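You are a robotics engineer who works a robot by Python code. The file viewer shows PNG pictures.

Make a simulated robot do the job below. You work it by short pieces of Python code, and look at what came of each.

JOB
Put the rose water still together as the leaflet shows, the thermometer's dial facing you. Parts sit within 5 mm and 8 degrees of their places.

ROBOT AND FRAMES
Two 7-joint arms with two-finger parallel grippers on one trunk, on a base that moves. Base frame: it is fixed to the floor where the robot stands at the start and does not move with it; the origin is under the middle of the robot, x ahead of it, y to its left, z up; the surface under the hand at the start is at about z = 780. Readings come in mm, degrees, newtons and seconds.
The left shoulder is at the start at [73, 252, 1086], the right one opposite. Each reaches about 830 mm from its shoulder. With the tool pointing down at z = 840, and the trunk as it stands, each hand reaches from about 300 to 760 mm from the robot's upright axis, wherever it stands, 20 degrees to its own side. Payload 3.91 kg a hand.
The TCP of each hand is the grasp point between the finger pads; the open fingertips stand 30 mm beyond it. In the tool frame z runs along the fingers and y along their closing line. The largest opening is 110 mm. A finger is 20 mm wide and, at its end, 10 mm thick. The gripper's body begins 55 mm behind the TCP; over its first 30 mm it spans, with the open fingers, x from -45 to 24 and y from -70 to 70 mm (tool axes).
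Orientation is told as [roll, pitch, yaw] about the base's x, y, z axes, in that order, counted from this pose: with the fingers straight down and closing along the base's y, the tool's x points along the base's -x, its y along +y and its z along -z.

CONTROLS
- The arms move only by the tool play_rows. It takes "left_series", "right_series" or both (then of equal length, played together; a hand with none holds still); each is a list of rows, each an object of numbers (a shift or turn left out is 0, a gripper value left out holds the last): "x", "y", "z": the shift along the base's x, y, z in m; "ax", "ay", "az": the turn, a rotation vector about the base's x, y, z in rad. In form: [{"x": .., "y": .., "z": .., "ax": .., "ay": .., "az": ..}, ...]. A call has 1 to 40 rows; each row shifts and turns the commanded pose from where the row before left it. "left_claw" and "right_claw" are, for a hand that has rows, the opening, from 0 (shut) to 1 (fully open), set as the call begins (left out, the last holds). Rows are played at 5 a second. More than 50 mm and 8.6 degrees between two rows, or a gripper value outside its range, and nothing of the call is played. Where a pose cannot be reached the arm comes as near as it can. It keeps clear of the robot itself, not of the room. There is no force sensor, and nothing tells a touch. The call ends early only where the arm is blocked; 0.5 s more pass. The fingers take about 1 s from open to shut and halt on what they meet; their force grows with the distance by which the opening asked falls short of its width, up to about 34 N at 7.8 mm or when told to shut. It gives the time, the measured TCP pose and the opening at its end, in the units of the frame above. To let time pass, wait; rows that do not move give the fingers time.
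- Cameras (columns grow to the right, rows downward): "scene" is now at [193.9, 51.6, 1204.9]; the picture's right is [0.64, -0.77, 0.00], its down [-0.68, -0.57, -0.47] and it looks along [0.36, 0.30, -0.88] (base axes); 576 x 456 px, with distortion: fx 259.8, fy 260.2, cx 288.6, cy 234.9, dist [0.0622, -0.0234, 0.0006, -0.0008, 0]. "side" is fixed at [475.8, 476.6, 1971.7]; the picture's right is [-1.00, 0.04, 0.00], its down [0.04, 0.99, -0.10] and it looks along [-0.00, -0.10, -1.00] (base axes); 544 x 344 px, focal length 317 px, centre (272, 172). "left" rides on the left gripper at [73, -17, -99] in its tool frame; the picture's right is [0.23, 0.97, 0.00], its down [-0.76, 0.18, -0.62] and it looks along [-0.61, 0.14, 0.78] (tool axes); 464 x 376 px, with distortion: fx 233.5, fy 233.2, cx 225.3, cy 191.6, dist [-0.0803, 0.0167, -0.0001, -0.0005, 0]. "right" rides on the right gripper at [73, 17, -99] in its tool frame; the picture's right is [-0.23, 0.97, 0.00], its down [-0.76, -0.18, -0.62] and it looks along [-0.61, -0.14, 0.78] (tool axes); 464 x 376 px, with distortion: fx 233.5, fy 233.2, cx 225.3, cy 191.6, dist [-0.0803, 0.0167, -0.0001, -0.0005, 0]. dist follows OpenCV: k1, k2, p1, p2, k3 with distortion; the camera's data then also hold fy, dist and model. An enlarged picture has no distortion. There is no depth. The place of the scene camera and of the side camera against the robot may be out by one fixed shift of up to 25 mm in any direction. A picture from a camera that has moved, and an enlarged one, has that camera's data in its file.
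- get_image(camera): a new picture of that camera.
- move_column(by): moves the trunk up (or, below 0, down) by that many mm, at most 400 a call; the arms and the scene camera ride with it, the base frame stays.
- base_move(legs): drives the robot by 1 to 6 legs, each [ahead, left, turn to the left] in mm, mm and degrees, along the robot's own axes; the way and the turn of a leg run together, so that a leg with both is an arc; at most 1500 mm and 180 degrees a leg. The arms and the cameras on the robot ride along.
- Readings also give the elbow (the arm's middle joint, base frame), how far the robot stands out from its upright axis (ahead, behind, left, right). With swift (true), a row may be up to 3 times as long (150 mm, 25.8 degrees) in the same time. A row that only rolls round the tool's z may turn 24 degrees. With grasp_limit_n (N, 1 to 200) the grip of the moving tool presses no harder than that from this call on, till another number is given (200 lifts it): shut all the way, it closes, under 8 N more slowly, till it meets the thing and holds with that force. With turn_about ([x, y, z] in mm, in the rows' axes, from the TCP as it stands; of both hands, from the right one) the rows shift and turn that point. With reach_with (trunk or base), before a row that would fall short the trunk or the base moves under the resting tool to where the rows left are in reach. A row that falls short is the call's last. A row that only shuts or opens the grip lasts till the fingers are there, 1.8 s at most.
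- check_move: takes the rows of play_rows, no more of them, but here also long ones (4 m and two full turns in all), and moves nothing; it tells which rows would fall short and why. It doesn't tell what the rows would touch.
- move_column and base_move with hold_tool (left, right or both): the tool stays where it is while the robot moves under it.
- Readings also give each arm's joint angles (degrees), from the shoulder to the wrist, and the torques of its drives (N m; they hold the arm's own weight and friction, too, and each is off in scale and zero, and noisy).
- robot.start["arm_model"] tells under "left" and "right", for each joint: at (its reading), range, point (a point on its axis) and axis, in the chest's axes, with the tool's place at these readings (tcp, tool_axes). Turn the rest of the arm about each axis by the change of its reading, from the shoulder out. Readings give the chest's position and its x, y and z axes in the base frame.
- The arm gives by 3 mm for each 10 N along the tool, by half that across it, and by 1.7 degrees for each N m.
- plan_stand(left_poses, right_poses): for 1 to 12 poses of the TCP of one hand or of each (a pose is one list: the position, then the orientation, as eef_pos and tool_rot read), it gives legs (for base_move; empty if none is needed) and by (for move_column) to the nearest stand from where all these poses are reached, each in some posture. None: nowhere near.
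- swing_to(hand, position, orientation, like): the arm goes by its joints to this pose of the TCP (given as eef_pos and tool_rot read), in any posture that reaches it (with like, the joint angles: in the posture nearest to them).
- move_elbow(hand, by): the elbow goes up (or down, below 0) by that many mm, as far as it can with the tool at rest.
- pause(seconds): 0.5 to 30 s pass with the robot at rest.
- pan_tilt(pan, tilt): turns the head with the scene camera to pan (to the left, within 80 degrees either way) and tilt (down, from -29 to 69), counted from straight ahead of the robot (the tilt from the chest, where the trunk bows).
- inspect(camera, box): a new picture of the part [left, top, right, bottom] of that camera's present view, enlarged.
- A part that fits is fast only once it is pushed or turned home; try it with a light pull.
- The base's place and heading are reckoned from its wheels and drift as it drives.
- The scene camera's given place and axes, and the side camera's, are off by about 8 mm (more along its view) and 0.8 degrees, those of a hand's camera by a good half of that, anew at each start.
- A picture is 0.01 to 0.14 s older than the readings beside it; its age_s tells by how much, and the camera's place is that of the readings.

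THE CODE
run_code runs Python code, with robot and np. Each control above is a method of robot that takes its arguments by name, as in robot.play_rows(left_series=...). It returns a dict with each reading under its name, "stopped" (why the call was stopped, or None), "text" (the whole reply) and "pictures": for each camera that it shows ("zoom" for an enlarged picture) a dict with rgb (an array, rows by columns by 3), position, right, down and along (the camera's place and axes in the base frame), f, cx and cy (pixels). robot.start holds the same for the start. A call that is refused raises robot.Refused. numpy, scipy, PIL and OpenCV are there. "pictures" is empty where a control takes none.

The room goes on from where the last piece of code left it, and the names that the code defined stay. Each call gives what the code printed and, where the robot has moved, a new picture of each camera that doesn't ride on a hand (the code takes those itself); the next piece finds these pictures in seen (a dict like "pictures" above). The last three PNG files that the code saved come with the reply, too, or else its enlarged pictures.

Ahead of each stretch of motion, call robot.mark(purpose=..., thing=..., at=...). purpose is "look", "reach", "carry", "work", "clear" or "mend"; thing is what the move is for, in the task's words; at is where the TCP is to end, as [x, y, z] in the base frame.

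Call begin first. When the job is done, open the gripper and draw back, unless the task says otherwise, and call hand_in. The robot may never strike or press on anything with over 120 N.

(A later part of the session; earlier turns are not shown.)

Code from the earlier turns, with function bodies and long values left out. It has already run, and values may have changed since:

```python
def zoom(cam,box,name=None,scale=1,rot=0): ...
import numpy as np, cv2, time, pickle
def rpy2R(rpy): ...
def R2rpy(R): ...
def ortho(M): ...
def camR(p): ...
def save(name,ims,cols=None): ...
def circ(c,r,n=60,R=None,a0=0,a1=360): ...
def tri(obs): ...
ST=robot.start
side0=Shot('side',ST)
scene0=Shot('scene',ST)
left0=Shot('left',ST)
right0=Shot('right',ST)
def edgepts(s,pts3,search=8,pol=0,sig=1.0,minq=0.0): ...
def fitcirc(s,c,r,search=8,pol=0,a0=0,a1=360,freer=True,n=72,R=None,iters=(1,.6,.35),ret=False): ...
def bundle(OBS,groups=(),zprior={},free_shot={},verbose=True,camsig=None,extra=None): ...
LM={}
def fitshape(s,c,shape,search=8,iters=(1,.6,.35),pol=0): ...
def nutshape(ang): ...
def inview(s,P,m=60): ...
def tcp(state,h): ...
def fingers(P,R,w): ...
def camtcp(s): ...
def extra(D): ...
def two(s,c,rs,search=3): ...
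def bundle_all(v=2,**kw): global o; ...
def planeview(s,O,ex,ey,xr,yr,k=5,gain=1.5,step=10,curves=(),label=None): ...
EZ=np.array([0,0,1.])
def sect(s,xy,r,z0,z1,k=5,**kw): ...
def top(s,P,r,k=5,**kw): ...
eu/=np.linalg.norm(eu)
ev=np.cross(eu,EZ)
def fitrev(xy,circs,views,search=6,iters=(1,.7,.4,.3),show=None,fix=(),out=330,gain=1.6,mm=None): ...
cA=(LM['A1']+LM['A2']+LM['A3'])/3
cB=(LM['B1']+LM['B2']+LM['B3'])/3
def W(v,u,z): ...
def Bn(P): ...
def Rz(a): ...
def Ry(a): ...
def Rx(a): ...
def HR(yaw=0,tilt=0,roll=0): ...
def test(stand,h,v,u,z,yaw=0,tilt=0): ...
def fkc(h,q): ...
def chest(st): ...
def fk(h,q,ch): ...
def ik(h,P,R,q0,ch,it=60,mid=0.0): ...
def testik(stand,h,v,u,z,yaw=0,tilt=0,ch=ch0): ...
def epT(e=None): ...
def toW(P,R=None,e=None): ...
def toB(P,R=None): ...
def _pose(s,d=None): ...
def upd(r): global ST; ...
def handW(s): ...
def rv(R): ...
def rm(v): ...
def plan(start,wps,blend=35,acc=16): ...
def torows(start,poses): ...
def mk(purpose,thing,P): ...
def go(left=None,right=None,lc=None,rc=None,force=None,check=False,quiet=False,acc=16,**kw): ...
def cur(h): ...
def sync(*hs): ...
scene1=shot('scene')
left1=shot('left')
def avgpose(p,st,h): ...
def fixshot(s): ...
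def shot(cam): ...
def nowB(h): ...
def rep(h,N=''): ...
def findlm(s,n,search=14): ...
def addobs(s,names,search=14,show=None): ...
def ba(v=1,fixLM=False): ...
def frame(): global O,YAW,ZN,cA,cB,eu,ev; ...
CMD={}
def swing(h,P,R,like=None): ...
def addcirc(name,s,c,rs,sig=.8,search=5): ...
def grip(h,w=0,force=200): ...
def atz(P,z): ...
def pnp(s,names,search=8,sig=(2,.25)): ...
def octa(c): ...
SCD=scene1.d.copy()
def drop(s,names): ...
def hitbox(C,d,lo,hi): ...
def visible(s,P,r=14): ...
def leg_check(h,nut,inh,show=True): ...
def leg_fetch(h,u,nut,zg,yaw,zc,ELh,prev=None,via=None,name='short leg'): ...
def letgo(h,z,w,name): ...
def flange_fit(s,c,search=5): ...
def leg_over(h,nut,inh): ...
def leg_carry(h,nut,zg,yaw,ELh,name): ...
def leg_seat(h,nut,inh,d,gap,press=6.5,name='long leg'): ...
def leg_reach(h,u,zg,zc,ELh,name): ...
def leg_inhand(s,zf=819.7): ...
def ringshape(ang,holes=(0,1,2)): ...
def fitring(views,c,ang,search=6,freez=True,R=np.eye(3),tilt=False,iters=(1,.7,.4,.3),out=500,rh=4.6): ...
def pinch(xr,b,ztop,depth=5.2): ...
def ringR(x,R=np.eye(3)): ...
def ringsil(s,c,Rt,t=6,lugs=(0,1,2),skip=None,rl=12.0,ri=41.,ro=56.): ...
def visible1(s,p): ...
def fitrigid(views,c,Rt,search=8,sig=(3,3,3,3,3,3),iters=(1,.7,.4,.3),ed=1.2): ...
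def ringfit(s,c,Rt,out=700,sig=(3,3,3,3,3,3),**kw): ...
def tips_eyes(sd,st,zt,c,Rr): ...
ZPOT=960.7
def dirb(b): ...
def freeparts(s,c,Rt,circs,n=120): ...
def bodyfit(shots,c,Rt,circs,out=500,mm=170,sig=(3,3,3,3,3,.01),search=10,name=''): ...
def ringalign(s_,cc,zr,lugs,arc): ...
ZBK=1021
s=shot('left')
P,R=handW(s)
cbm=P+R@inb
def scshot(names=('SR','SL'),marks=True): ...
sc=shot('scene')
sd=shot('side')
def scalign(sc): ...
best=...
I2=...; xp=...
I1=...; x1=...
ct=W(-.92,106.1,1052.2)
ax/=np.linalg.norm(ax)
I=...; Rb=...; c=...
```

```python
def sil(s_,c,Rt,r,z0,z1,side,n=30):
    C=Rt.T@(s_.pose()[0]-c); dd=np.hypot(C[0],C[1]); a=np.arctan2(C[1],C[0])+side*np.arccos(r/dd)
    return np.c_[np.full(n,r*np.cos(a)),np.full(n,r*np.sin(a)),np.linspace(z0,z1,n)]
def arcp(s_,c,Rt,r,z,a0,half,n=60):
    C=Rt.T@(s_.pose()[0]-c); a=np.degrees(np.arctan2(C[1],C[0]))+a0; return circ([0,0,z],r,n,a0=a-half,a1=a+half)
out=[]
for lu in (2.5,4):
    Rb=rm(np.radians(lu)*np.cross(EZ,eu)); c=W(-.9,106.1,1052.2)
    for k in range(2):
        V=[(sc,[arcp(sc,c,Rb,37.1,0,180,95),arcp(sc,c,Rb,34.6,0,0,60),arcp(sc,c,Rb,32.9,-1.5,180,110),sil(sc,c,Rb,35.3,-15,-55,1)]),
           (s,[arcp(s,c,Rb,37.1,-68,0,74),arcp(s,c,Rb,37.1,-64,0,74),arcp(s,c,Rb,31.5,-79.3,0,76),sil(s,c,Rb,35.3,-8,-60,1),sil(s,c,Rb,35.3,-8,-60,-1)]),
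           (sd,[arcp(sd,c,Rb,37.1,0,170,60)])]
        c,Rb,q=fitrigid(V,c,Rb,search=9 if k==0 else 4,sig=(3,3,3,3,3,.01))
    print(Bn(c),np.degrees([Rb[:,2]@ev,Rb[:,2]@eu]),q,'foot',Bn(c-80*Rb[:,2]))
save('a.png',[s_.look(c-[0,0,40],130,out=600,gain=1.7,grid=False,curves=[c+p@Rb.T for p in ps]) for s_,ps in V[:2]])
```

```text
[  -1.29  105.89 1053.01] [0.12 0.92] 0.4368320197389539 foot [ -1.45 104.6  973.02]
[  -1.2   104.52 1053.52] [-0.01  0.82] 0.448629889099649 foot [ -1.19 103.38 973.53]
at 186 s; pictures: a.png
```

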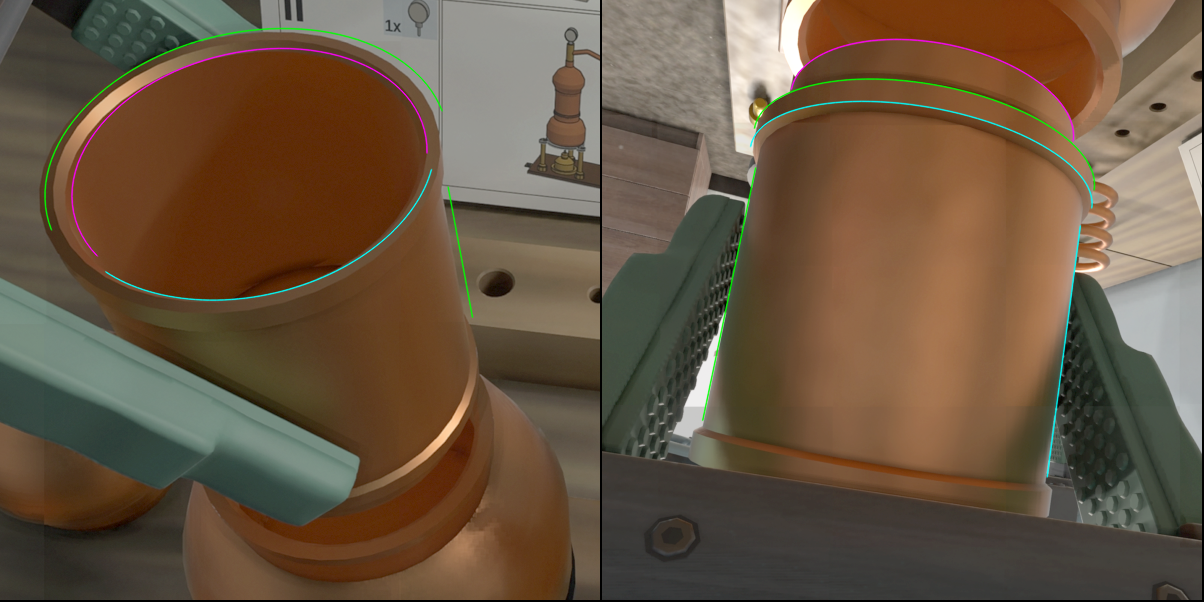

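```python
C,_=sc.pose(); d=atz(cA-C,0); d/=np.linalg.norm(d); ex=np.cross(d,EZ); print(ex@ev,ex@eu)
save('a.png',[planeview(sc,atz(cA,0),ex,EZ,(20,50),(940,1075),k=7,gain=2,step=5),planeview(sc,atz(cA,0),ex,EZ,(-50,-20),(940,1075),k=7,gain=2,step=5)])
```

```text
0.5162310713314738 -0.8564493452574757
at 186 s; pictures: a.png
```

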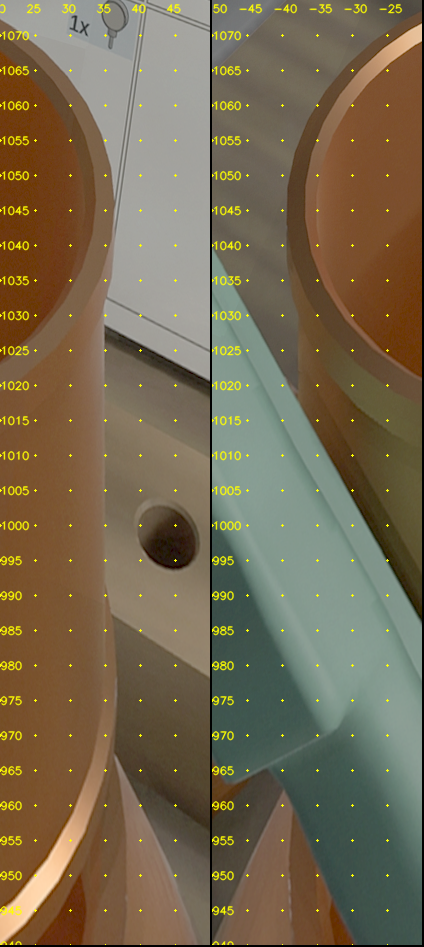

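```python
T=cur('left')[0]+1.6*ev-.1*eu; t0=ST['left_joint torques']; zh=P[2]
go(left=[(T-[0,0,4],None,4,2),(T-[0,0,27.5],None,4)]); print(t0,ST['left_joint torques'])
s=shot('left'); P,R=handW(s); print('down by',zh-P[2])
sc=shot('scene'); sc.d=SCD.copy()
save('a.png',[sect(s,cA,50,925,1000,6,gain=1.8),sc.look(atz(cA,975),170,out=450,gain=1.9,grid=False)])
```

```text
left 7 at [   1.6  112.7 1001.4] err [0.7 2.8 2.9] rot [-0.1 -0.   0.1] w 73.7 q [124, 61, -83, 137, 106, -51, -11] t 187.3
[11.96, -0.21, 7.3, -2.17, 0.15, 0.82, 0.01] [8.74, -0.28, 4.6, -0.79, 0.02, -0.26, -0.17]
down by 23.50600976566932
at 187 s; pictures: scene, side, a.png
```

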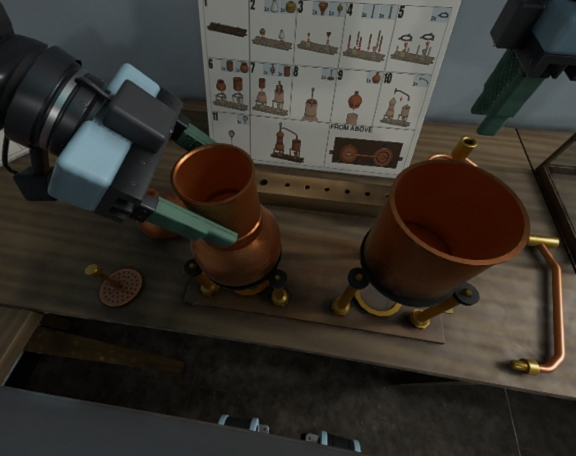

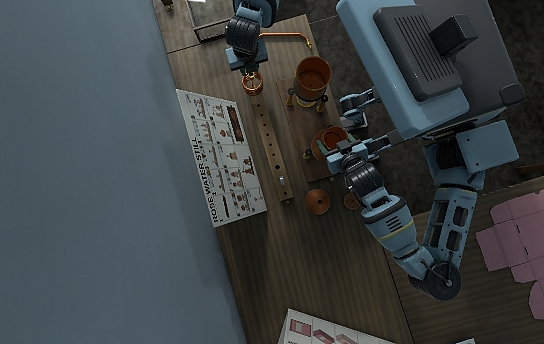

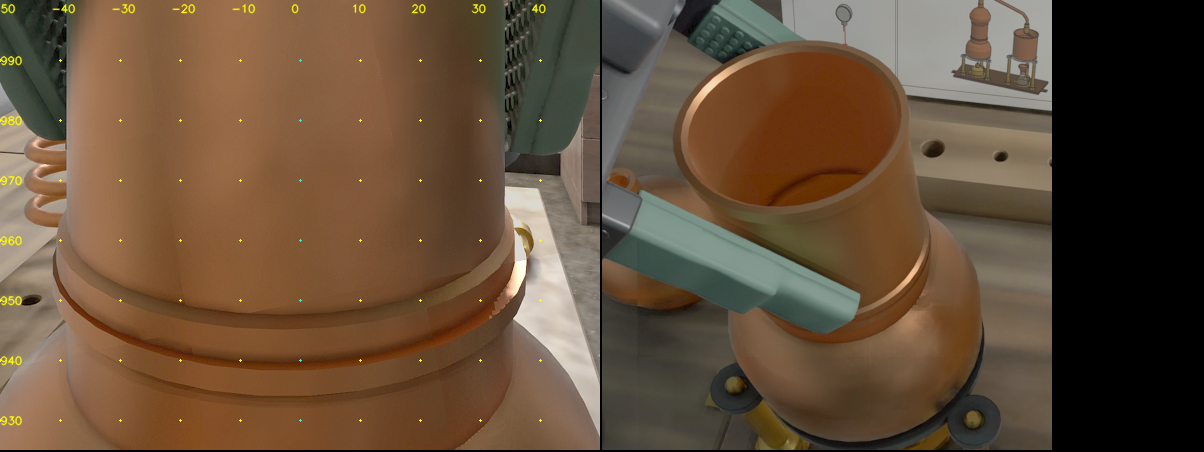

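```python
ZCOL=1028.7
sr=shot('right'); P,R=handW(sr); print(Bn(P),Bn(LM['coil']))
x,I=fitrev(LM['coil'],[(11,946.8),(7.3,946.8)],[(sr,0,(180,110)),(sr,1,None)],show='socket',search=10,fix=(3,5),out=500); print(Bn(x[:2]))
save('a.png',I+[sr.look(atz(x,900),130,out=600,gain=1.5,grid=False)])
```

```text
[ 181.18 -186.46 1006.04] [ 179.71 -187.1   946.72]
socket xy [543.07  55.39] r,z [[11.3, 946.8], [6.5, 946.8]] res 0.18
[ 179.63 -186.43]
at 187 s; pictures: a.png
```

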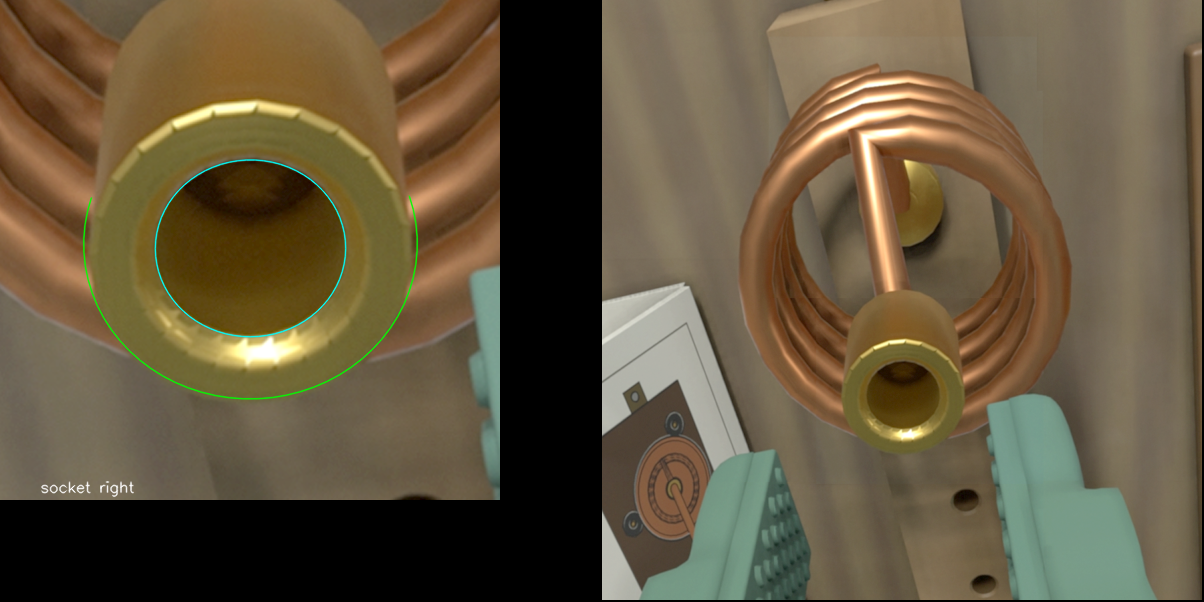

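```python
e=P-cur('right')[0]; e[2]=0; pk=atz(x,952)
T,Rc=cur('left'); mk('clear','column',W(0,330,1010))
go(left=[(T+[0,0,2.5],None,4)],lc=96,quiet=True); print(ST['left_grip_width'])
T,Rc=cur('left')
mk('reach','coil',pk)
go(left=[(T-75*Rc[:,2],None,25,30),(W(-10,320,1010),HR(-90),35)],right=[(pk-.8*e,None,14)],rc=40)
grip('right',0,200)
s=shot('right'); P,R=handW(s); rc0=s
x,I=fitrev(pk,[(11,946.8),(6.5,945.6)],[(s,0,(180,40)),(s,1,None)],show='socket',search=10,fix=(2,3,4,5),out=400); print(Bn(x[:2]))
ins=R.T@(atz(x,946.8)-P); inb=R.T@(W(180,-187,816.6)-P); print(ins,inb)
T=cur('right')[0]; t0=ST['right_joint torques']; mk('carry','coil',atz(cB,1060))
go(right=[(atz(T,1005),None,10)],acc=6); print(t0,ST['right_joint torques'])
sc=shot('scene'); sc.d=SCD.copy()
save('a.png',I+[sect(sc,T,45,800,1010,4,gain=2)])
```

```text
95.9
left 12 at [  -9.8  321.1 1010.8] err [-0.   1.1  0.8] rot [-0.   0.1 -0. ] w 95.9 q [137, 73, -84, 132, 109, -103, -29] t 190.8
right 12 at [ 179.3 -187.   951.8] err [ 0.6  0.  -0.2] rot [ 0.3 -0.  -0.1] w 39.6 q [126, 38, -88, 93, 94, -95, -34] t 190.8
right  at [ 179.3 -187.   951.8] err [ 0.6  0.  -0.2] rot [ 0.3 -0.  -0.1] w 21.6 q [126, 38, -88, 93, 94, -95, -34] t 191.3
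socket xy [542.91  54.16] r,z [[11.0, 946.8], [6.5, 945.6]] res 0.25
[ 179.17 -187.58]
[0.63 0.11 5.03] [  0.78  -0.47 135.24]
right 6 at [ 180.1 -186.4 1004.7] err [ 1.3  0.8 -0.3] rot [ 0.4 -0.1 -0.1] w 21.6 q [131, 37, -86, 91, 98, -100, -35] t 192.8
[16.11, -0.52, 6.19, -0.19, -0.09, -0.15, 0.16] [16.53, -1.06, 6.42, -0.82, 0.0, -0.22, 0.13]
at 193 s; pictures: scene, side, a.png
```

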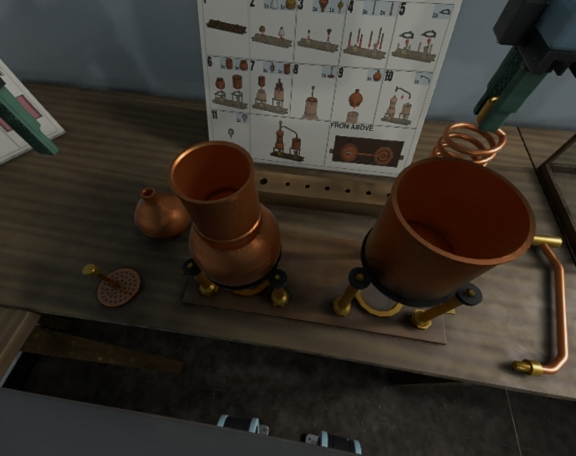

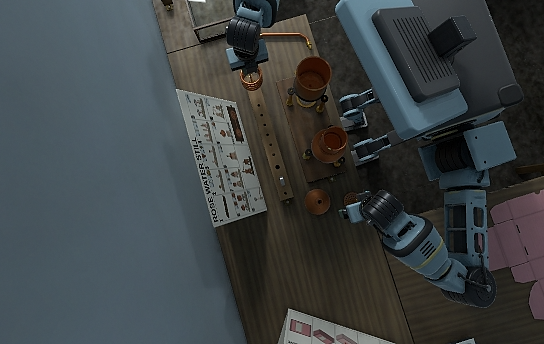

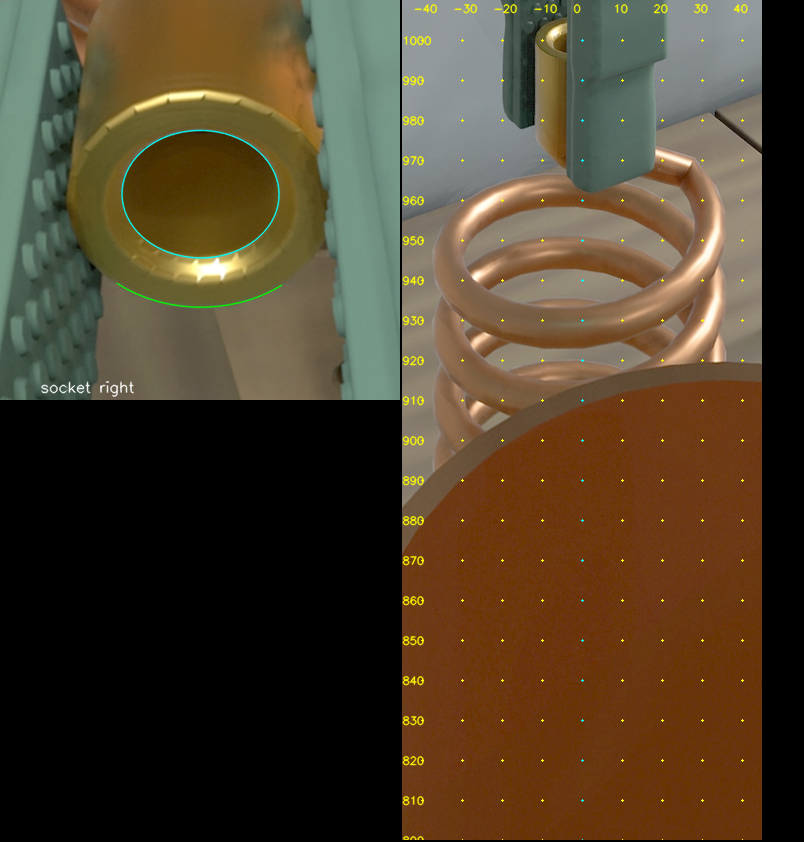

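```python
r=upd(robot.move_column(by=160,hold_tool='left')); print(r['text'])
old={h:CMD[h] for h in CMD}
for h in ('left','right'):
    P,R=nowB(h); print(h,Bn(toW(P)),P-CMD[h][0],np.degrees(rv(R@CMD[h][1].T)))
sync()
sc=shot('scene'); sc.d=SCD.copy(); print(sc.p)
T=cur('right')[0]
save('a.png',sect(sc,T,45,970,1170,4,gain=2))
```

```text
time_s: 195.9
left_eef_pos: [239.6, 502.3, 1009.2]
left_tool_rot: [-0.3, -0.1, -76.3]
left_grip_width: 95.9
left_joint angles: [104.6, 66.5, -108.0, 122.1, 85.8, -78.4, -34.4]
left_joint torques: [12.19, -0.32, 7.32, -0.05, 0.06, -0.01, -0.05]
left_elbow: [-3.6, 679.3, 1266.8]
right_eef_pos: [544.1, 53.6, 1163.5]
right_tool_rot: [0.1, -0.1, 103.7]
right_grip_width: 21.6
right_joint angles: [94.4, 25.2, -64.3, 71.4, 78.3, -111.5, -46.6]
right_joint torques: [18.25, -0.02, 5.24, 2.54, -0.09, -0.07, 0.18]
right_elbow: [360.9, -174.2, 1244.0]
trunk travel left (down, up): [-510.0, 4.0]
robot x, y, heading: [-35.4, 111.9, 13.8]
stands out: [607.0, 280.0, 618.0, 449.0]
chest position: [-48.1, 108.5, 1257.8]
chest axes: [[0.9611, 0.2352, -0.1448], [-0.2377, 0.9713, 0.0], [0.1407, 0.0344, 0.9895]]
head pan, tilt: [8.1, 60.1]
left [  -8.86  322.15 1009.44] [ 0.59  2.36 -0.56] [-0.13  0.18 -0.02]
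right [ 180.   -185.96 1164.28] [  1.08   1.15 159.28] [-0.01  0.1  -0.11]
{'position': array([  58.1,  145.5, 1391.1]), 'right': array([ 0.37, -0.93, -0.  ]), 'down': array([-0.81, -0.32, -0.5 ]), 'along': array([ 0.46,  0.19, -0.87]), 'f': 259.8, 'cx': 288.6, 'cy': 234.9, 'fy': 260.2, 'dist': array([ 0.06, -0.02,  0.  , -0.  ,  0.  ]), 'model': 'radial', 'age_s': 0.039}
at 196 s; pictures: scene, side, a.png
```

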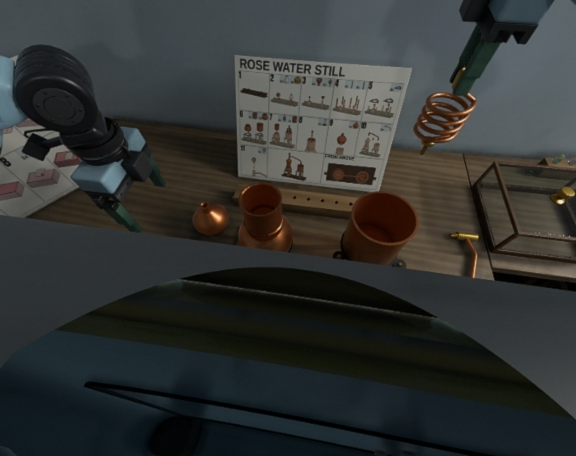

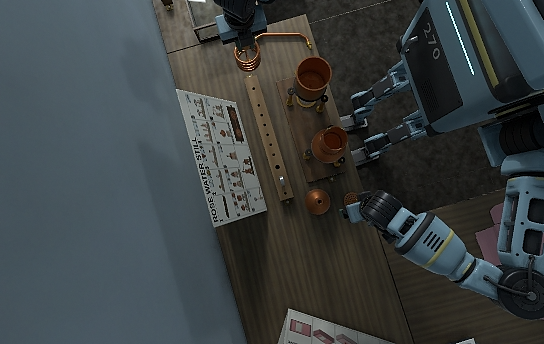

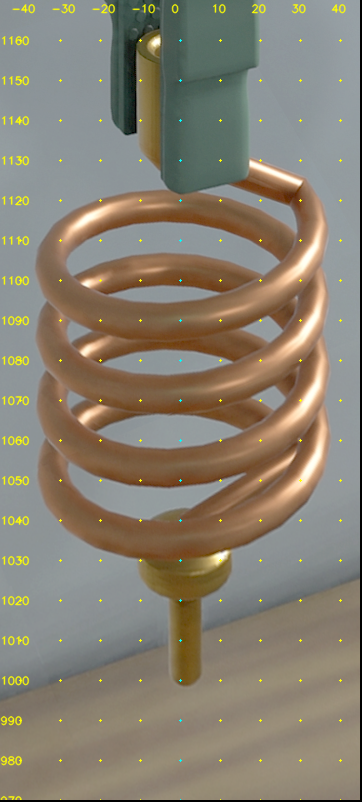

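```python
T,Rc=cur('right'); Rk=HR(90); tg=atz(cB,0)-atz(Rk@[.7,0,0],0)
wp=[(atz(T-25*ev,1200),Rk,20,25),(atz(tg,1200),None,30,12),(atz(tg,1125),None,20)]
r=go(right=wp,check=True,acc=8); assert 'every row' in r['text']
go(right=wp,acc=8)
s=shot('right'); P,R=handW(s); cbm=P+R@[.7,0,135.2]; print(Bn(cbm))
sc=shot('scene'); sc.d=SCD.copy(); sd=shot('side')
cv_=[circ(cbm,11),circ(cbm+[0,0,5],11),circ(atz(cB,ZBK),54),circ(atz(cB,ZBK),49.75),circ(atz(cB,924),5.6)]
save('a.png',[s.look(atz(cB,1010),170,out=750,gain=1.7,grid=False,curves=cv_),sd.look(atz(cB,1000),150,out=600,gain=1.9,grid=False,curves=cv_)])
```

```text
14 rows; every row is in reach
right 14 at [   0.4 -104.2 1127. ] err [0.4 0.2 2. ] rot [ 0.  -0.2  0.3] w 21.6 q [103, 33, -85, 115, 97, -95, -8] t 199.1
[   0.81 -104.94  991.79]
at 199 s; pictures: scene, side, a.png
```

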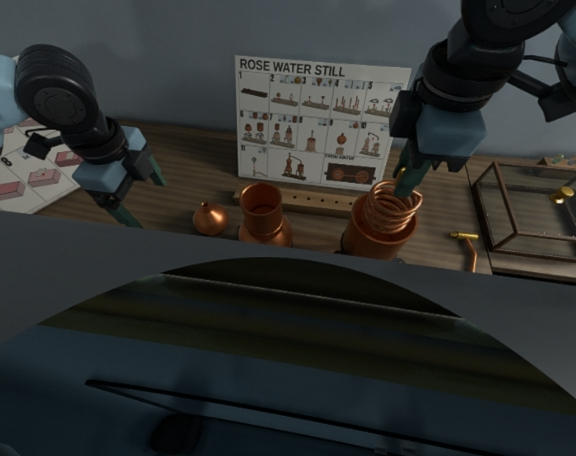

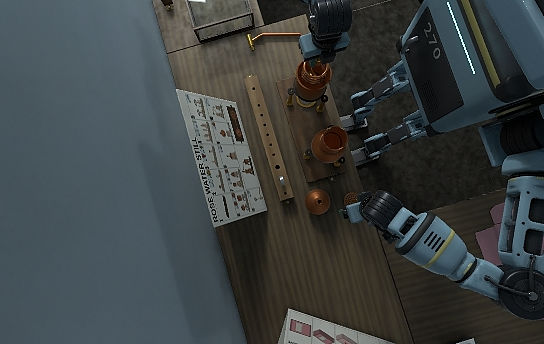

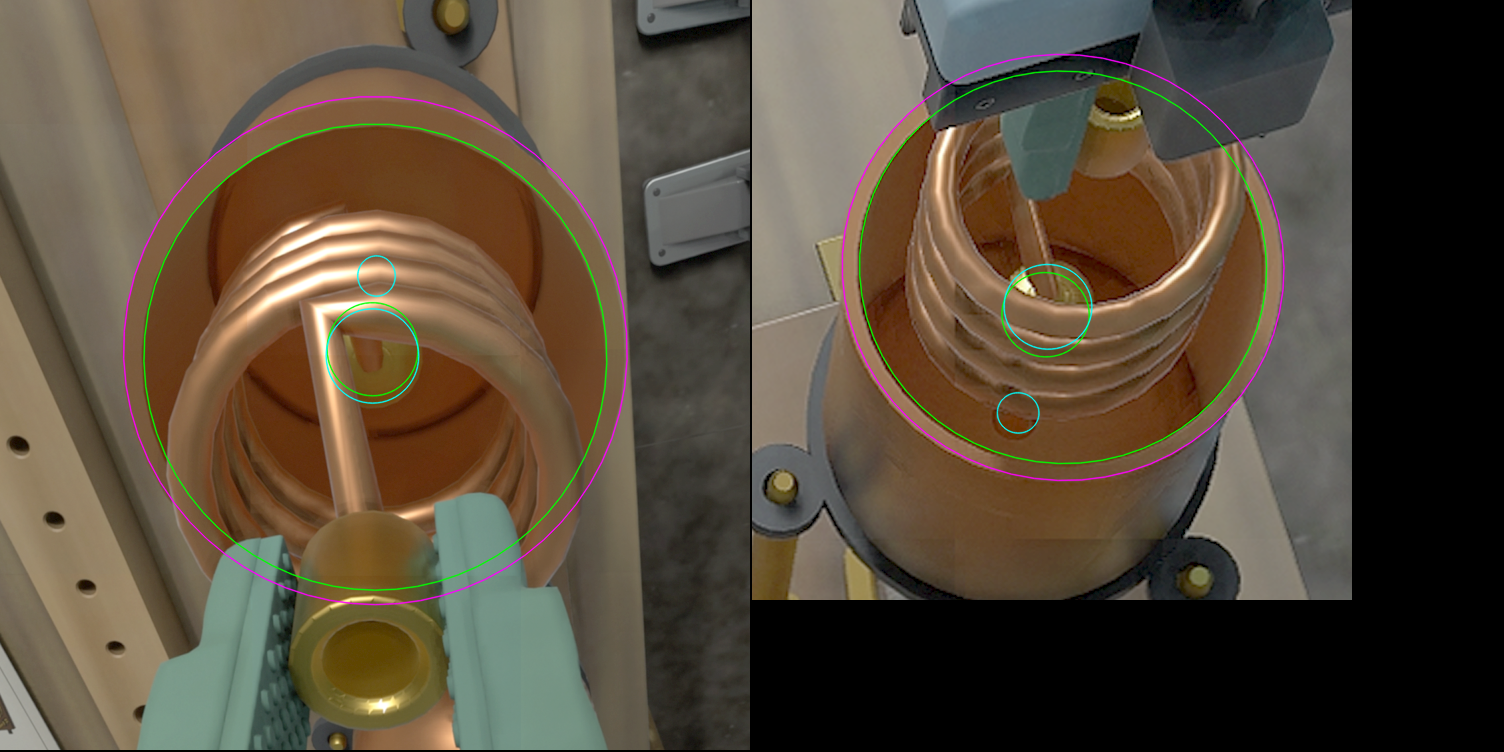

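```python
xb,I=fitrev(cB,[(54,ZBK),(49.75,ZBK)],[(s,0,(-35,65)),(s,1,(0,95))],show='rim',search=8,fix=(2,3,4,5),out=400); print(Bn(xb[:2]))
xs,I2=fitrev(cB,[(54,ZBK),(49.75,ZBK)],[(sd,0,(0,100)),(sd,1,(0,100))],show='rim',search=5,fix=(2,3,4,5),out=400); print(Bn(xs[:2]))
xk,I3=fitrev(cbm,[(11,cbm[2]+6)],[(s,0,(170,75))],show='collar',search=8,fix=(3,),out=400); print(Bn(xk[:2]))
k0=W(180,-187,816.6)
xk0,I4=fitrev(k0,[(11,822.6)],[(sr,0,(100,80))],show='collar0',search=8,fix=(3,),out=400); print(Bn(xk0[:2]))
xk2,I5=fitrev(cbm,[(11,cbm[2]+6)],[(sd,0,(180,60))],show='collar',search=6,fix=(2,3),out=400); print(Bn(xk2[:2]))
save('a.png',I+I2+I3+I4+I5+[rc0.look(k0,33,out=400,gain=1.6,grid=False,curves=[circ(k0+[0,0,6],11)])],3)
```

```text
rim xy [349.47  91.11] r,z [[54.0, 1021.0], [49.8, 1021.0]] res 0.38
[   0.55 -104.64]
rim xy [349.62  91.11] r,z [[54.0, 1021.0], [49.8, 1021.0]] res 0.14
[   0.69 -104.67]
collar xy [349.86  90.98] r,z [[11.9, 997.8]] res 0.14
[   0.89 -104.86]
collar0 xy [544.07  54.65] r,z [[11.3, 822.6]] res 0.49
[ 180.42 -187.39]
collar xy [349.67  89.96] r,z [[11.0, 997.8]] res 0.03
[   0.46 -105.8 ]
at 199 s; pictures: a.png
```

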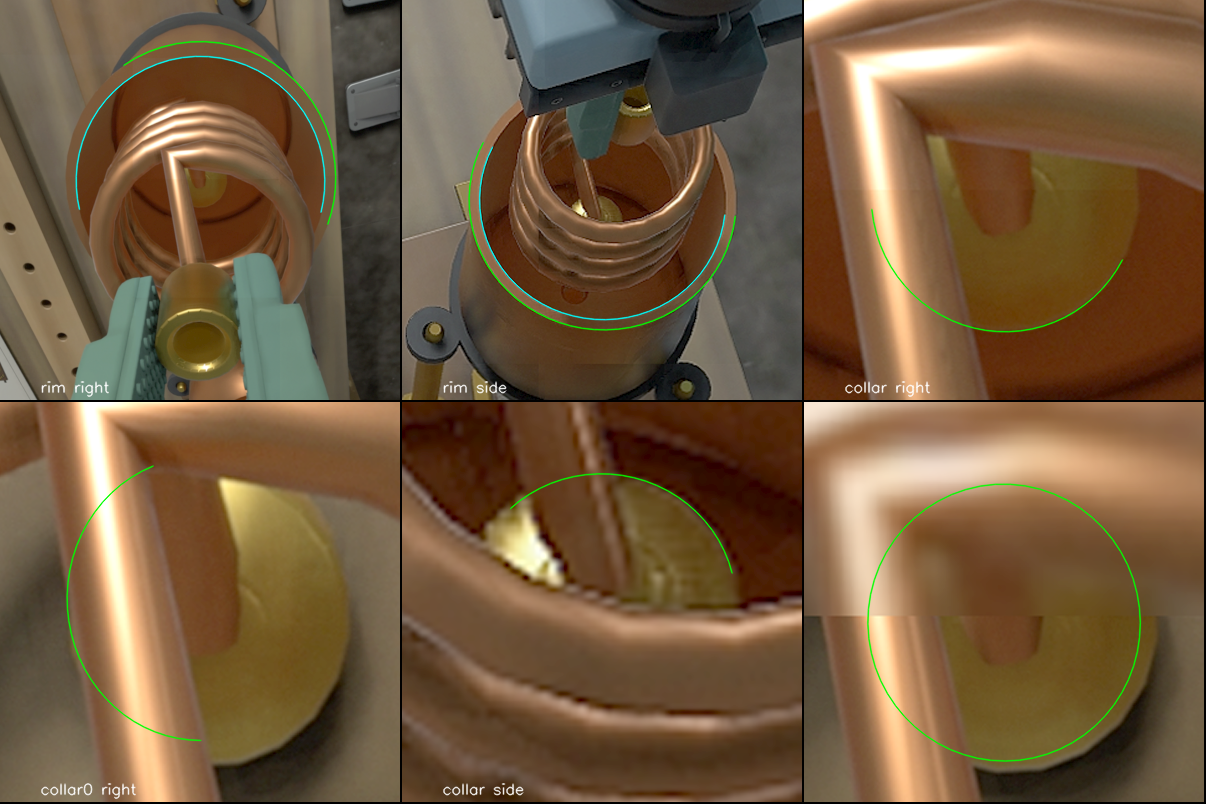

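```python
T=cur('right')[0]+np.r_[xb[:2]-xk[:2],0]; t0=ST['right_joint torques']
go(right=[(atz(T,1094),None,14),(atz(T,1079.5),None,5)]); print(t0,ST['right_joint torques'])
ez=toW(nowB('right')[0])[2]-1079.5
if ez<3.2:
    go(right=[(atz(T,1053.5),None,6)]); print(ST['right_joint torques'])
s=shot('right'); P,R=handW(s); cbm=P+R@[.7,0,135.2]; print(Bn(cbm))
save('a.png',s.look(atz(cB,1000),170,out=600,gain=1.7,grid=False,curves=[circ(cbm+[0,0,6],12),circ(atz(cB,ZBK),49.75)]))
```

```text
right 6 at [  -0.2 -103.8 1081.8] err [0.1 0.3 2.3] rot [ 0.2 -0.1  0.2] w 21.6 q [98, 34, -88, 116, 91, -92, -8] t 200.7
[14.94, -0.02, 6.36, -0.34, 0.04, -0.18, 0.15] [14.23, -0.07, 5.78, 0.44, -0.13, -0.34, 0.16]
right 5 at [  -0.1 -104.1 1057. ] err [0.2 0.  3.5] rot [0.3 0.  0.2] w 21.6 q [96, 34, -90, 116, 88, -90, -8] t 202.1
[13.81, 0.12, 5.72, 1.02, -0.07, -0.26, 0.1]
[  -0.08 -104.12  921.76]
at 202 s; pictures: scene, side, a.png
```

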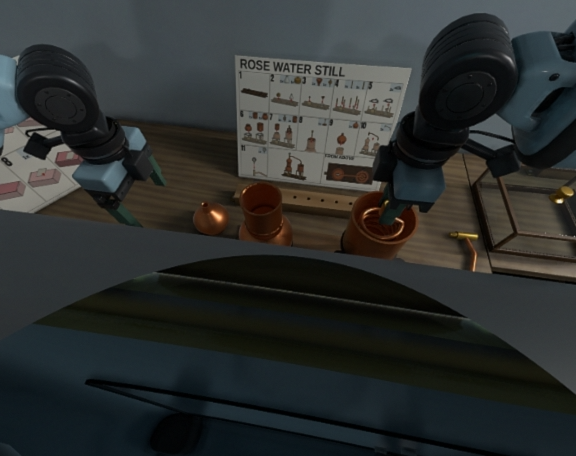

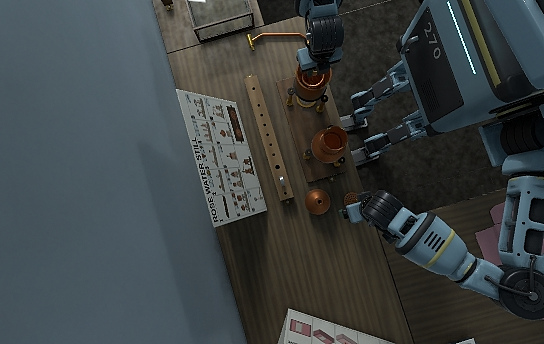

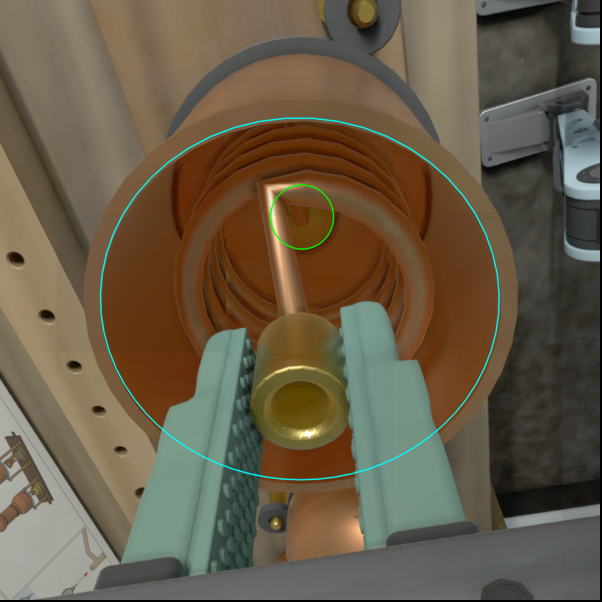

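```python
mk('work','coil',atz(T,1056))
go(right=[(atz(T,1049),None,3)]); print(ST['right_joint torques'])
zc=toW(nowB('right')[0])[2]
go(right=[(atz(T,zc-2.2+1.7),None,5)]); print(ST['right_joint torques'])
s=shot('right'); P,R=handW(s)
xb,I=fitrev(cB,[(54,ZBK),(49.75,ZBK)],[(s,0,(-35,65)),(s,1,(0,120))],show='rim',search=8,fix=(2,4),out=400); print(Bn(xb[:2]),Bn(P+R@ins))
save('a.png',I)
```

```text
right 2 at [  -0.1 -104.  1057. ] err [0.2 0.1 8. ] rot [ 0.3 -0.   0.2] w 21.6 q [96, 34, -90, 116, 88, -90, -8] t 202.6
[10.22, -0.78, 2.67, 0.25, -0.47, 0.04, 0.13]
right 2 at [  -0.2 -104.1 1056.2] err [ 0.2  0.  -0.2] rot [ 0.2 -0.1  0.3] w 21.6 q [96, 34, -90, 116, 88, -90, -8] t 203.2
[16.14, -0.65, 7.15, 0.83, -0.06, -0.27, 0.19]
rim xy [348.81  91.11] r,z [[54.0, 1020.7], [49.8, 1021.3]] res 0.24
[  -0.09 -104.48] [  -0.29 -104.71 1051.19]
at 203 s; pictures: scene, side, a.png
```

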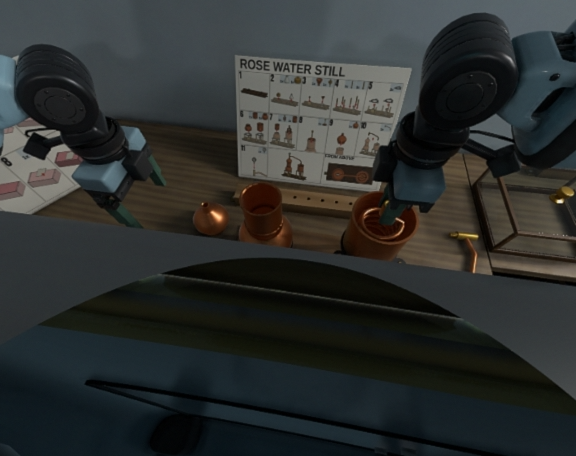

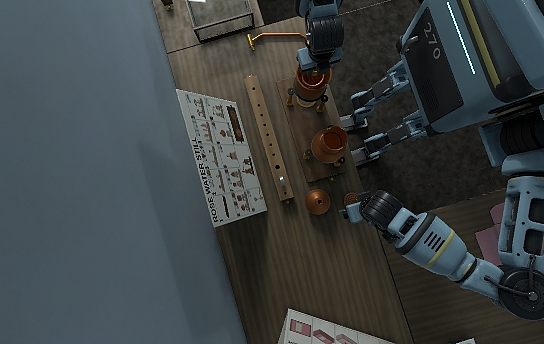

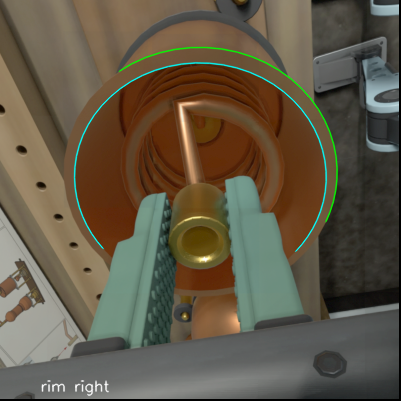

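```python
ZSK=1051.5
l13=shot('left'); P,R=handW(l13); print(Bn(P))
xs,I=fitrev(W(-48.2,310,0),[(7.4,856.5),(31.4,781.5)],[(l13,0,(180,90)),(l13,1,(0,130)),(left0,0,(180,90)),(left0,1,(0,140)),(left1,1,(0,140)),(side0,0,None),(side0,1,None),(scene1,1,(0,140))],show='sieve',out=300); print(Bn(xs[:2]))
save('a.png',I[:2]+[sect(scene1,xs,40,750,875,4,gain=1.8)])
save('b.png',[planeview(s_,W(0,0,790),ev,eu,(-125,140),(-400,-280),k=4.4,gain=1.7) for s_ in (side0,scene0,right0)],1)
```

```text
[  -9.48  321.08 1010.39]
sieve xy [201.2 481.2] r,z [[7.6, 856.6], [31.3, 783.4]] res 0.27
[-48.27 309.81]
at 203 s; pictures: a.png, b.png
```

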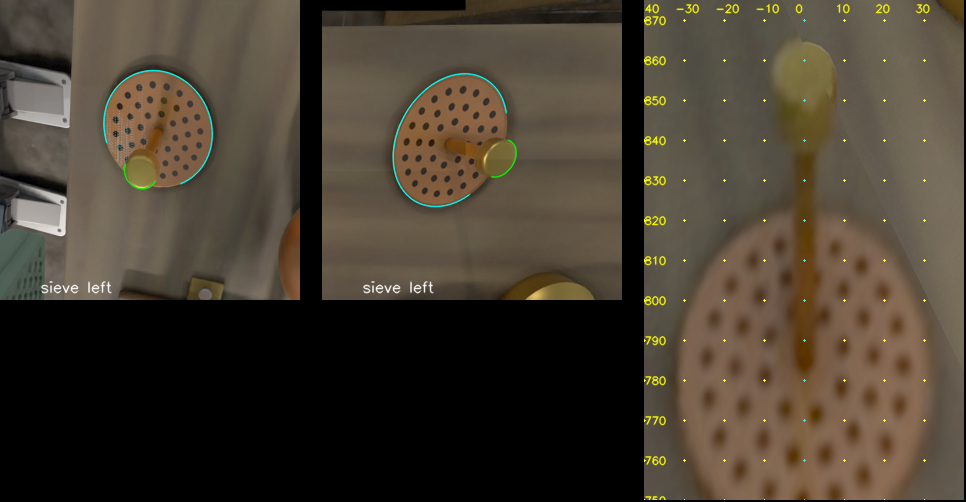

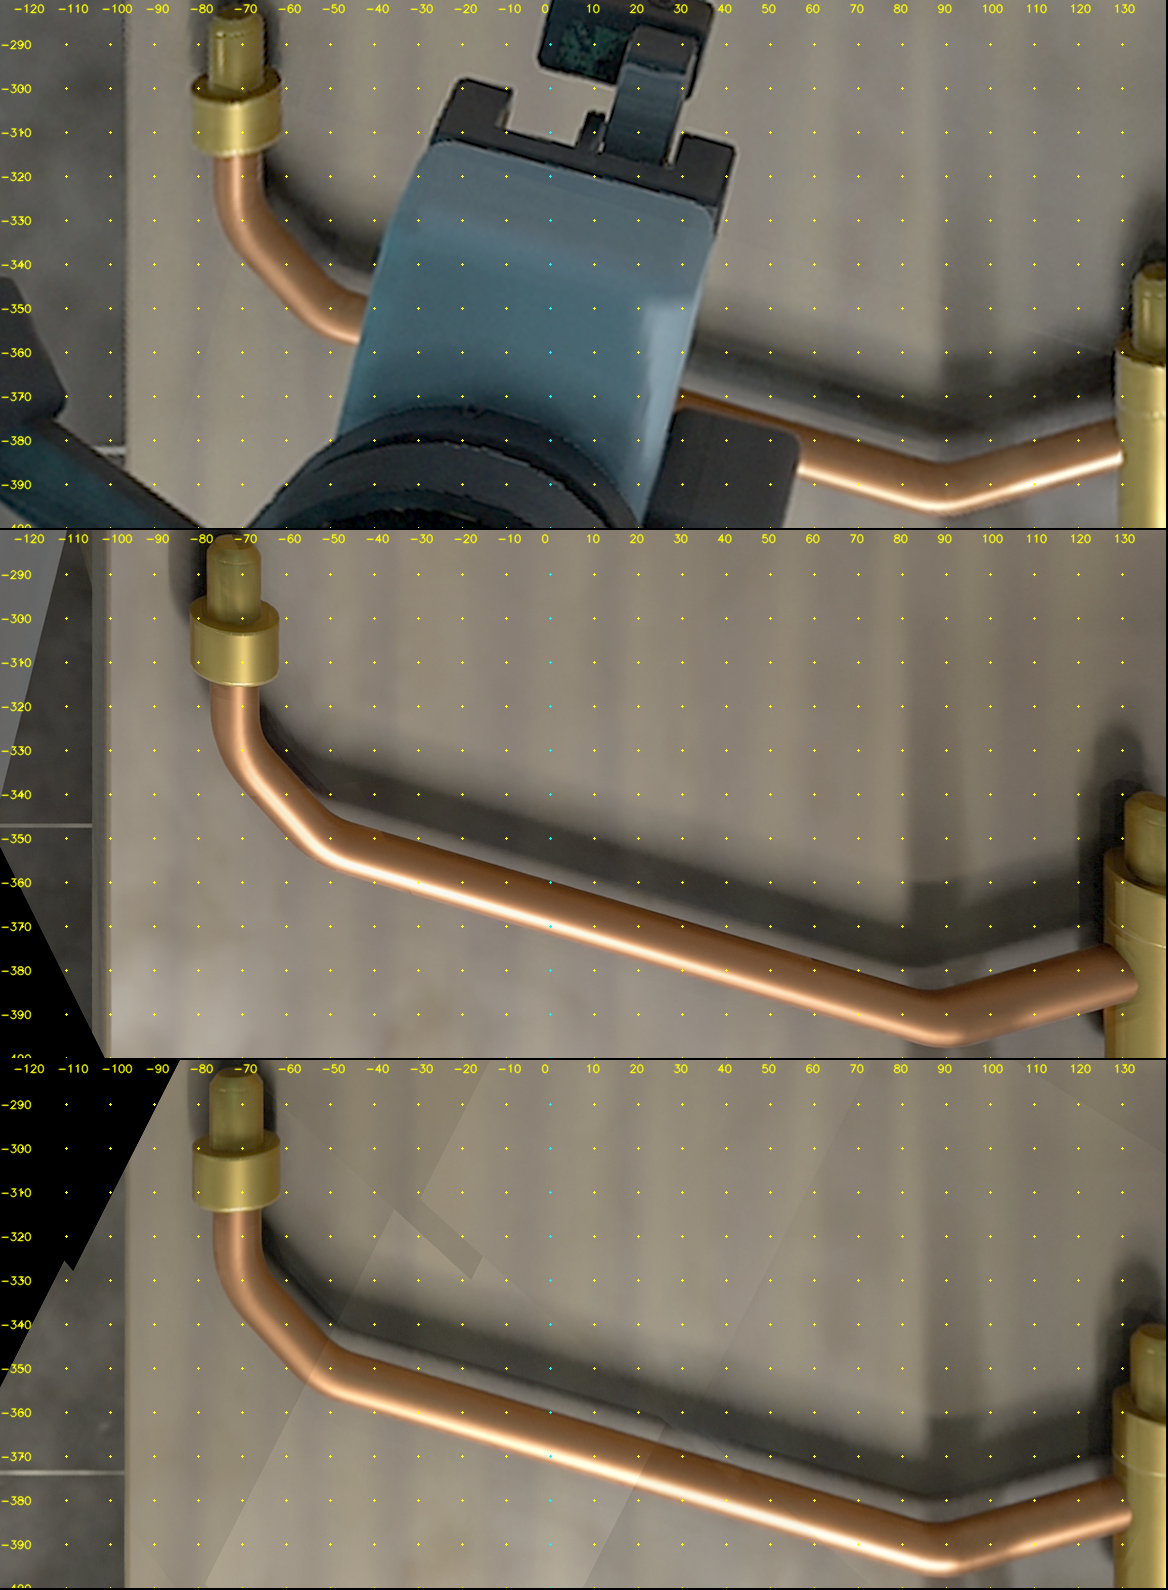

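```python
Bm=np.c_[ev,eu,EZ]
Mrot=Bm@np.array([[0,0,-1.],[1,0,0],[0,-1,0]])@Bm.T   # lying -> upright
pt=W(36,-375.5,789.3); lowS=W(-71.5,-299.5,789.3); tallS=W(138.4,-358,789.3)
ch=chest(ST); print(Bn(toW(fk('right',ST['right_joint angles'],ch)[2][1])))
for phi in (0,15,25,35):
    Rg=HR(-16.4,phi); dz=30-(9-10*np.sin(np.radians(phi)))/np.cos(np.radians(phi)); Pg=pt-dz*Rg[:,2]
    Rp=Mrot@Rg; Pp=atz(cB,ZSK)+Mrot@(Pg-lowS)
    q1,e1=ik('right',*toB(Pg,Rg),[90,60,-85,90,85,-80,50],ch,mid=3)
    q2,e2=ik('right',*toB(Pp,Rp),q1,ch,it=150,mid=3); pts=fk('right',q2,ch)[2]
    print(phi,round(dz,1),q1.round(0),round(e1,1),'|',Bn(Pp).round(0),q2.round(0),round(e2,1),'elbow',Bn(toW(pts[3])).round(0),'wrist',Bn(toW(pts[5])).round(0))
    T=cur('right')[0]
    go(right=[(atz(T,1100),None,30,25),(W(30,-330,1080),HR(20,phi/2),48,60),(Pg+[0,0,70],Rg,45,20),(Pg,None,25,0),(Pg+[0,0,140],None,25,40),(W(-30,-230,1170),Rp,35,50),(Pp+[0,0,45],None,35,15),(Pp,None,20)],check=True)
```

```text
[-363.1  -244.91 1256.76]
0 21.0 [ 66.  59. -92.  91.  72. -62.  53.] 0.0 | [ -21.    2. 1128.] [ 133.  -21. -134.  132.   45. -113.   93.] 7.9 elbow [-102. -105. 1412.] wrist [-197.   -2. 1137.]
53 rows; right hand would fall short: row 18, 19, 20, 21, 22, 23, 24, 25, 26, 27 (row 18: joint 4 at its end (1 is at the shoulder); short by 24.0 mm and 10.0 degrees; another posture of the arm reaches the last pose; with reach_with the robot looks for a place from which the rows are in reach)
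15 23.4 [ 63.  63. -93. 102.  49. -55.  71.] 0.0 | [ -23.   -3. 1126.] [  66.   21.  -99.  137.  -41. -101.    6.] 0.0 elbow [ -93. -336. 1083.] wrist [-206.  -51. 1112.]
53 rows; right hand would fall short: row 17, 18, 19, 20, 21, 22, 23, 24, 25, 26, 27 (row 17: joint 4 at its end (1 is at the shoulder); short by 21.0 mm and 9.0 degrees; another posture of the arm reaches the last pose; with reach_with the robot looks for a place from which the rows are in reach)
25 24.7 [ 59.  65. -93. 107.  31. -53.  84.] 0.0 | [ -22.   -8. 1125.] [  74.   27. -106.  139.  -42.  -91.   15.] 0.0 elbow [ -85. -373. 1122.] wrist [-195.  -85. 1102.]
53 rows; right hand would fall short: row 16, 17, 18, 19, 20, 21, 22, 23, 24, 25, 26, 27 (row 16: joint 4 at its end (1 is at the shoulder); short by 4.0 mm and 1.0 degrees; another posture of the arm reaches the last pose; with reach_with the robot looks for a place from which the rows are in reach)
35 26.0 [ 54.  66. -93. 110.  12. -55.  96.] 0.0 | [ -21.  -12. 1123.] [  72.   36. -105.  139.  -47.  -74.   19.] 0.0 elbow [-109. -416. 1122.] wrist [-177. -116. 1093.]
53 rows; right hand would fall short: row 16, 17, 18, 19, 20, 21, 22, 23, 24, 25, 26, 27 (row 16: joint 4 at its end (1 is at the shoulder); short by 4.0 mm and 2.0 degrees; another posture of the arm reaches the last pose; with reach_with the robot looks for a place from which the rows are in reach)
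at 203 s; pictures: scene, side
```

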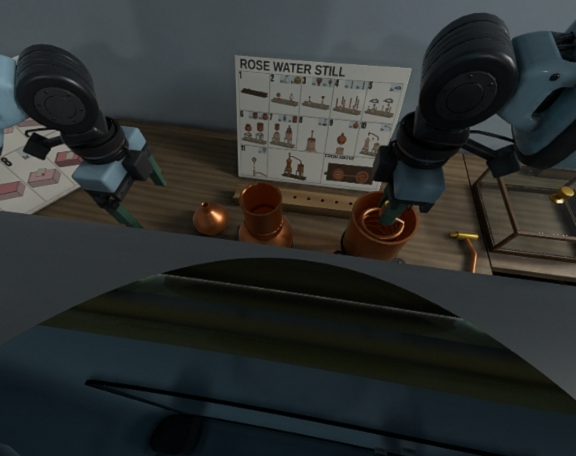

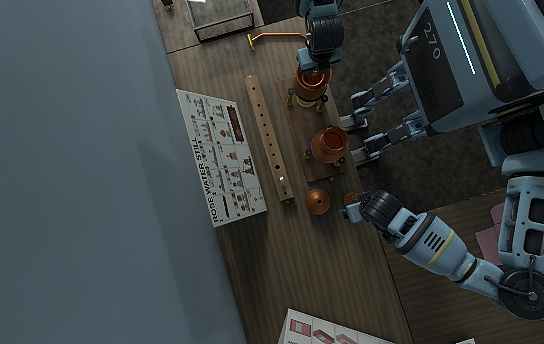

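```python
sb=100; sh=sb*ev
for phi in (15,25):
    Rg=HR(-16.4,phi); dz=30-(9-10*np.sin(np.radians(phi)))/np.cos(np.radians(phi)); Pg=pt-dz*Rg[:,2]
    Rp=Mrot@Rg; Pp=atz(cB,ZSK)+Mrot@(Pg-lowS)
    wp=[(Pg+[0,0,70],Rg,45,20),(Pg,None,25,0),(Pg+[0,0,140],None,25,40),(W(0,-190,1170),Rp,35,50),(Pp+[0,0,45],None,35,15),(Pp,None,20)]
    poses=plan((wp[0][0],Rg),wp[1:]); q=ik('right',*toB(wp[0][0]+sh,Rg),[90,60,-85,90,85,-80,50],ch,mid=3)[0]
    for k,(p,r_) in enumerate(poses):
        q,e=ik('right',*toB(p+sh,r_),q,ch,it=30,mid=1)
        if k%5==0 or k==len(poses)-1: pts=fk('right',q,ch)[2]; print(phi,k,Bn(p).round(0),q.round(0),round(e,1),'elbow',Bn(toW(pts[3])-sh).round(0))
    T=cur('right')[0]
    go(right=[(atz(T,1100),None,30,25),(W(30,-330,1080)+sh,HR(20,phi/2),48,60)]+[(w[0]+sh,*w[1:]) for w in wp],check=True)
for tilt in (30,45,60):
  Rt=HR(0,tilt)
  go(left=[(W(-48,310,930)+sh,HR(-90),40),(W(-48,310,874)+sh,None,40,0),(W(-30,250,1140)+sh,None,40),(W(0,105,1140)+sh,None,40,0),(W(0,105,1055)+sh,None,40,0),(W(80,275,1100)+sh,None,40),(W(80,275,885)+sh,None,40,0),(W(80,275,1150)+sh,None,40),(W(0,105,1150)+sh,None,40,0),(W(60,250,1150)+sh,None,40,0),(W(150,190,950)+sh,Rt,40),(W(180,169,850)+sh,None,40,0),(W(180,169,1230)+sh,None,40),(W(0,105,1230)+sh,None,40,0),(W(0,105,1190)+sh,None,40,0)],check=True)
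```

```text
15 0 [  30. -374.  868.] [ 72.  55. -89.  87.  62. -61.  57.] 0.0 elbow [-268. -500. 1164.]
15 5 [  30. -374.  878.] [ 70.  55. -84.  89.  61. -64.  56.] 0.0 elbow [-273. -502. 1159.]
15 10 [  27. -356.  973.] [ 76.  60. -81. 104.  55. -74.  57.] 0.0 elbow [-283. -518. 1190.]
15 15 [  20. -309. 1029.] [ 78.  60. -84. 121.  29. -80.  56.] 0.0 elbow [-283. -519. 1193.]
15 20 [  12. -262. 1085.] [ 76.  60. -87. 132.   3. -81.  45.] 0.0 elbow [-282. -517. 1187.]
15 25 [   4. -215. 1141.] [ 74.  61. -86. 136. -18. -70.  29.] 0.0 elbow [-289. -520. 1182.]
15 30 [ -10. -109. 1170.] [ 72.  46. -84. 135. -25. -73.  13.] 0.0 elbow [-234. -462. 1149.]
15 35 [ -23.   -3. 1137.] [ 63.  25. -83. 125. -33. -80.   5.] 0.0 elbow [-203. -356. 1079.]
15 36 [ -23.   -3. 1126.] [ 61.  25. -82. 124. -35. -79.   5.] 0.0 elbow [-210. -356. 1069.]
52 rows; every row is in reach
25 0 [  26. -373.  868.] [ 70.  58. -89.  95.  47. -57.  68.] 0.0 elbow [-285. -511. 1162.]
25 5 [  26. -373.  877.] [ 67.  58. -84.  96.  47. -59.  66.] 0.0 elbow [-291. -513. 1155.]
25 10 [  23. -355.  973.] [ 72.  63. -80. 111.  42. -70.  64.] 0.0 elbow [-301. -528. 1183.]
25 15 [  17. -309. 1028.] [ 70.  63. -81. 125.  15. -74.  59.] 0.0 elbow [-305. -529. 1179.]
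25 20 [  10. -262. 1084.] [ 68.  64. -82. 132.  -8. -70.  47.] 0.0 elbow [-310. -530. 1173.]
25 25 [   4. -215. 1140.] [ 67.  65. -81. 134. -27. -55.  34.] 0.0 elbow [-317. -534. 1175.]
25 30 [  -9. -113. 1170.] [ 68.  52. -81. 134. -30. -56.  17.] 0.0 elbow [-261. -488. 1148.]
25 35 [ -22.   -8. 1136.] [ 62.  31. -82. 126. -35. -66.   9.] 0.0 elbow [-218. -391. 1083.]
25 36 [ -22.   -8. 1125.] [ 60.  31. -82. 125. -37. -65.   9.] 0.0 elbow [-224. -391. 1075.]
52 rows; every row is in reach
76 rows; every row is in reach
76 rows; every row is in reach
77 rows; every row is in reach
at 203 s; pictures: scene, side
```

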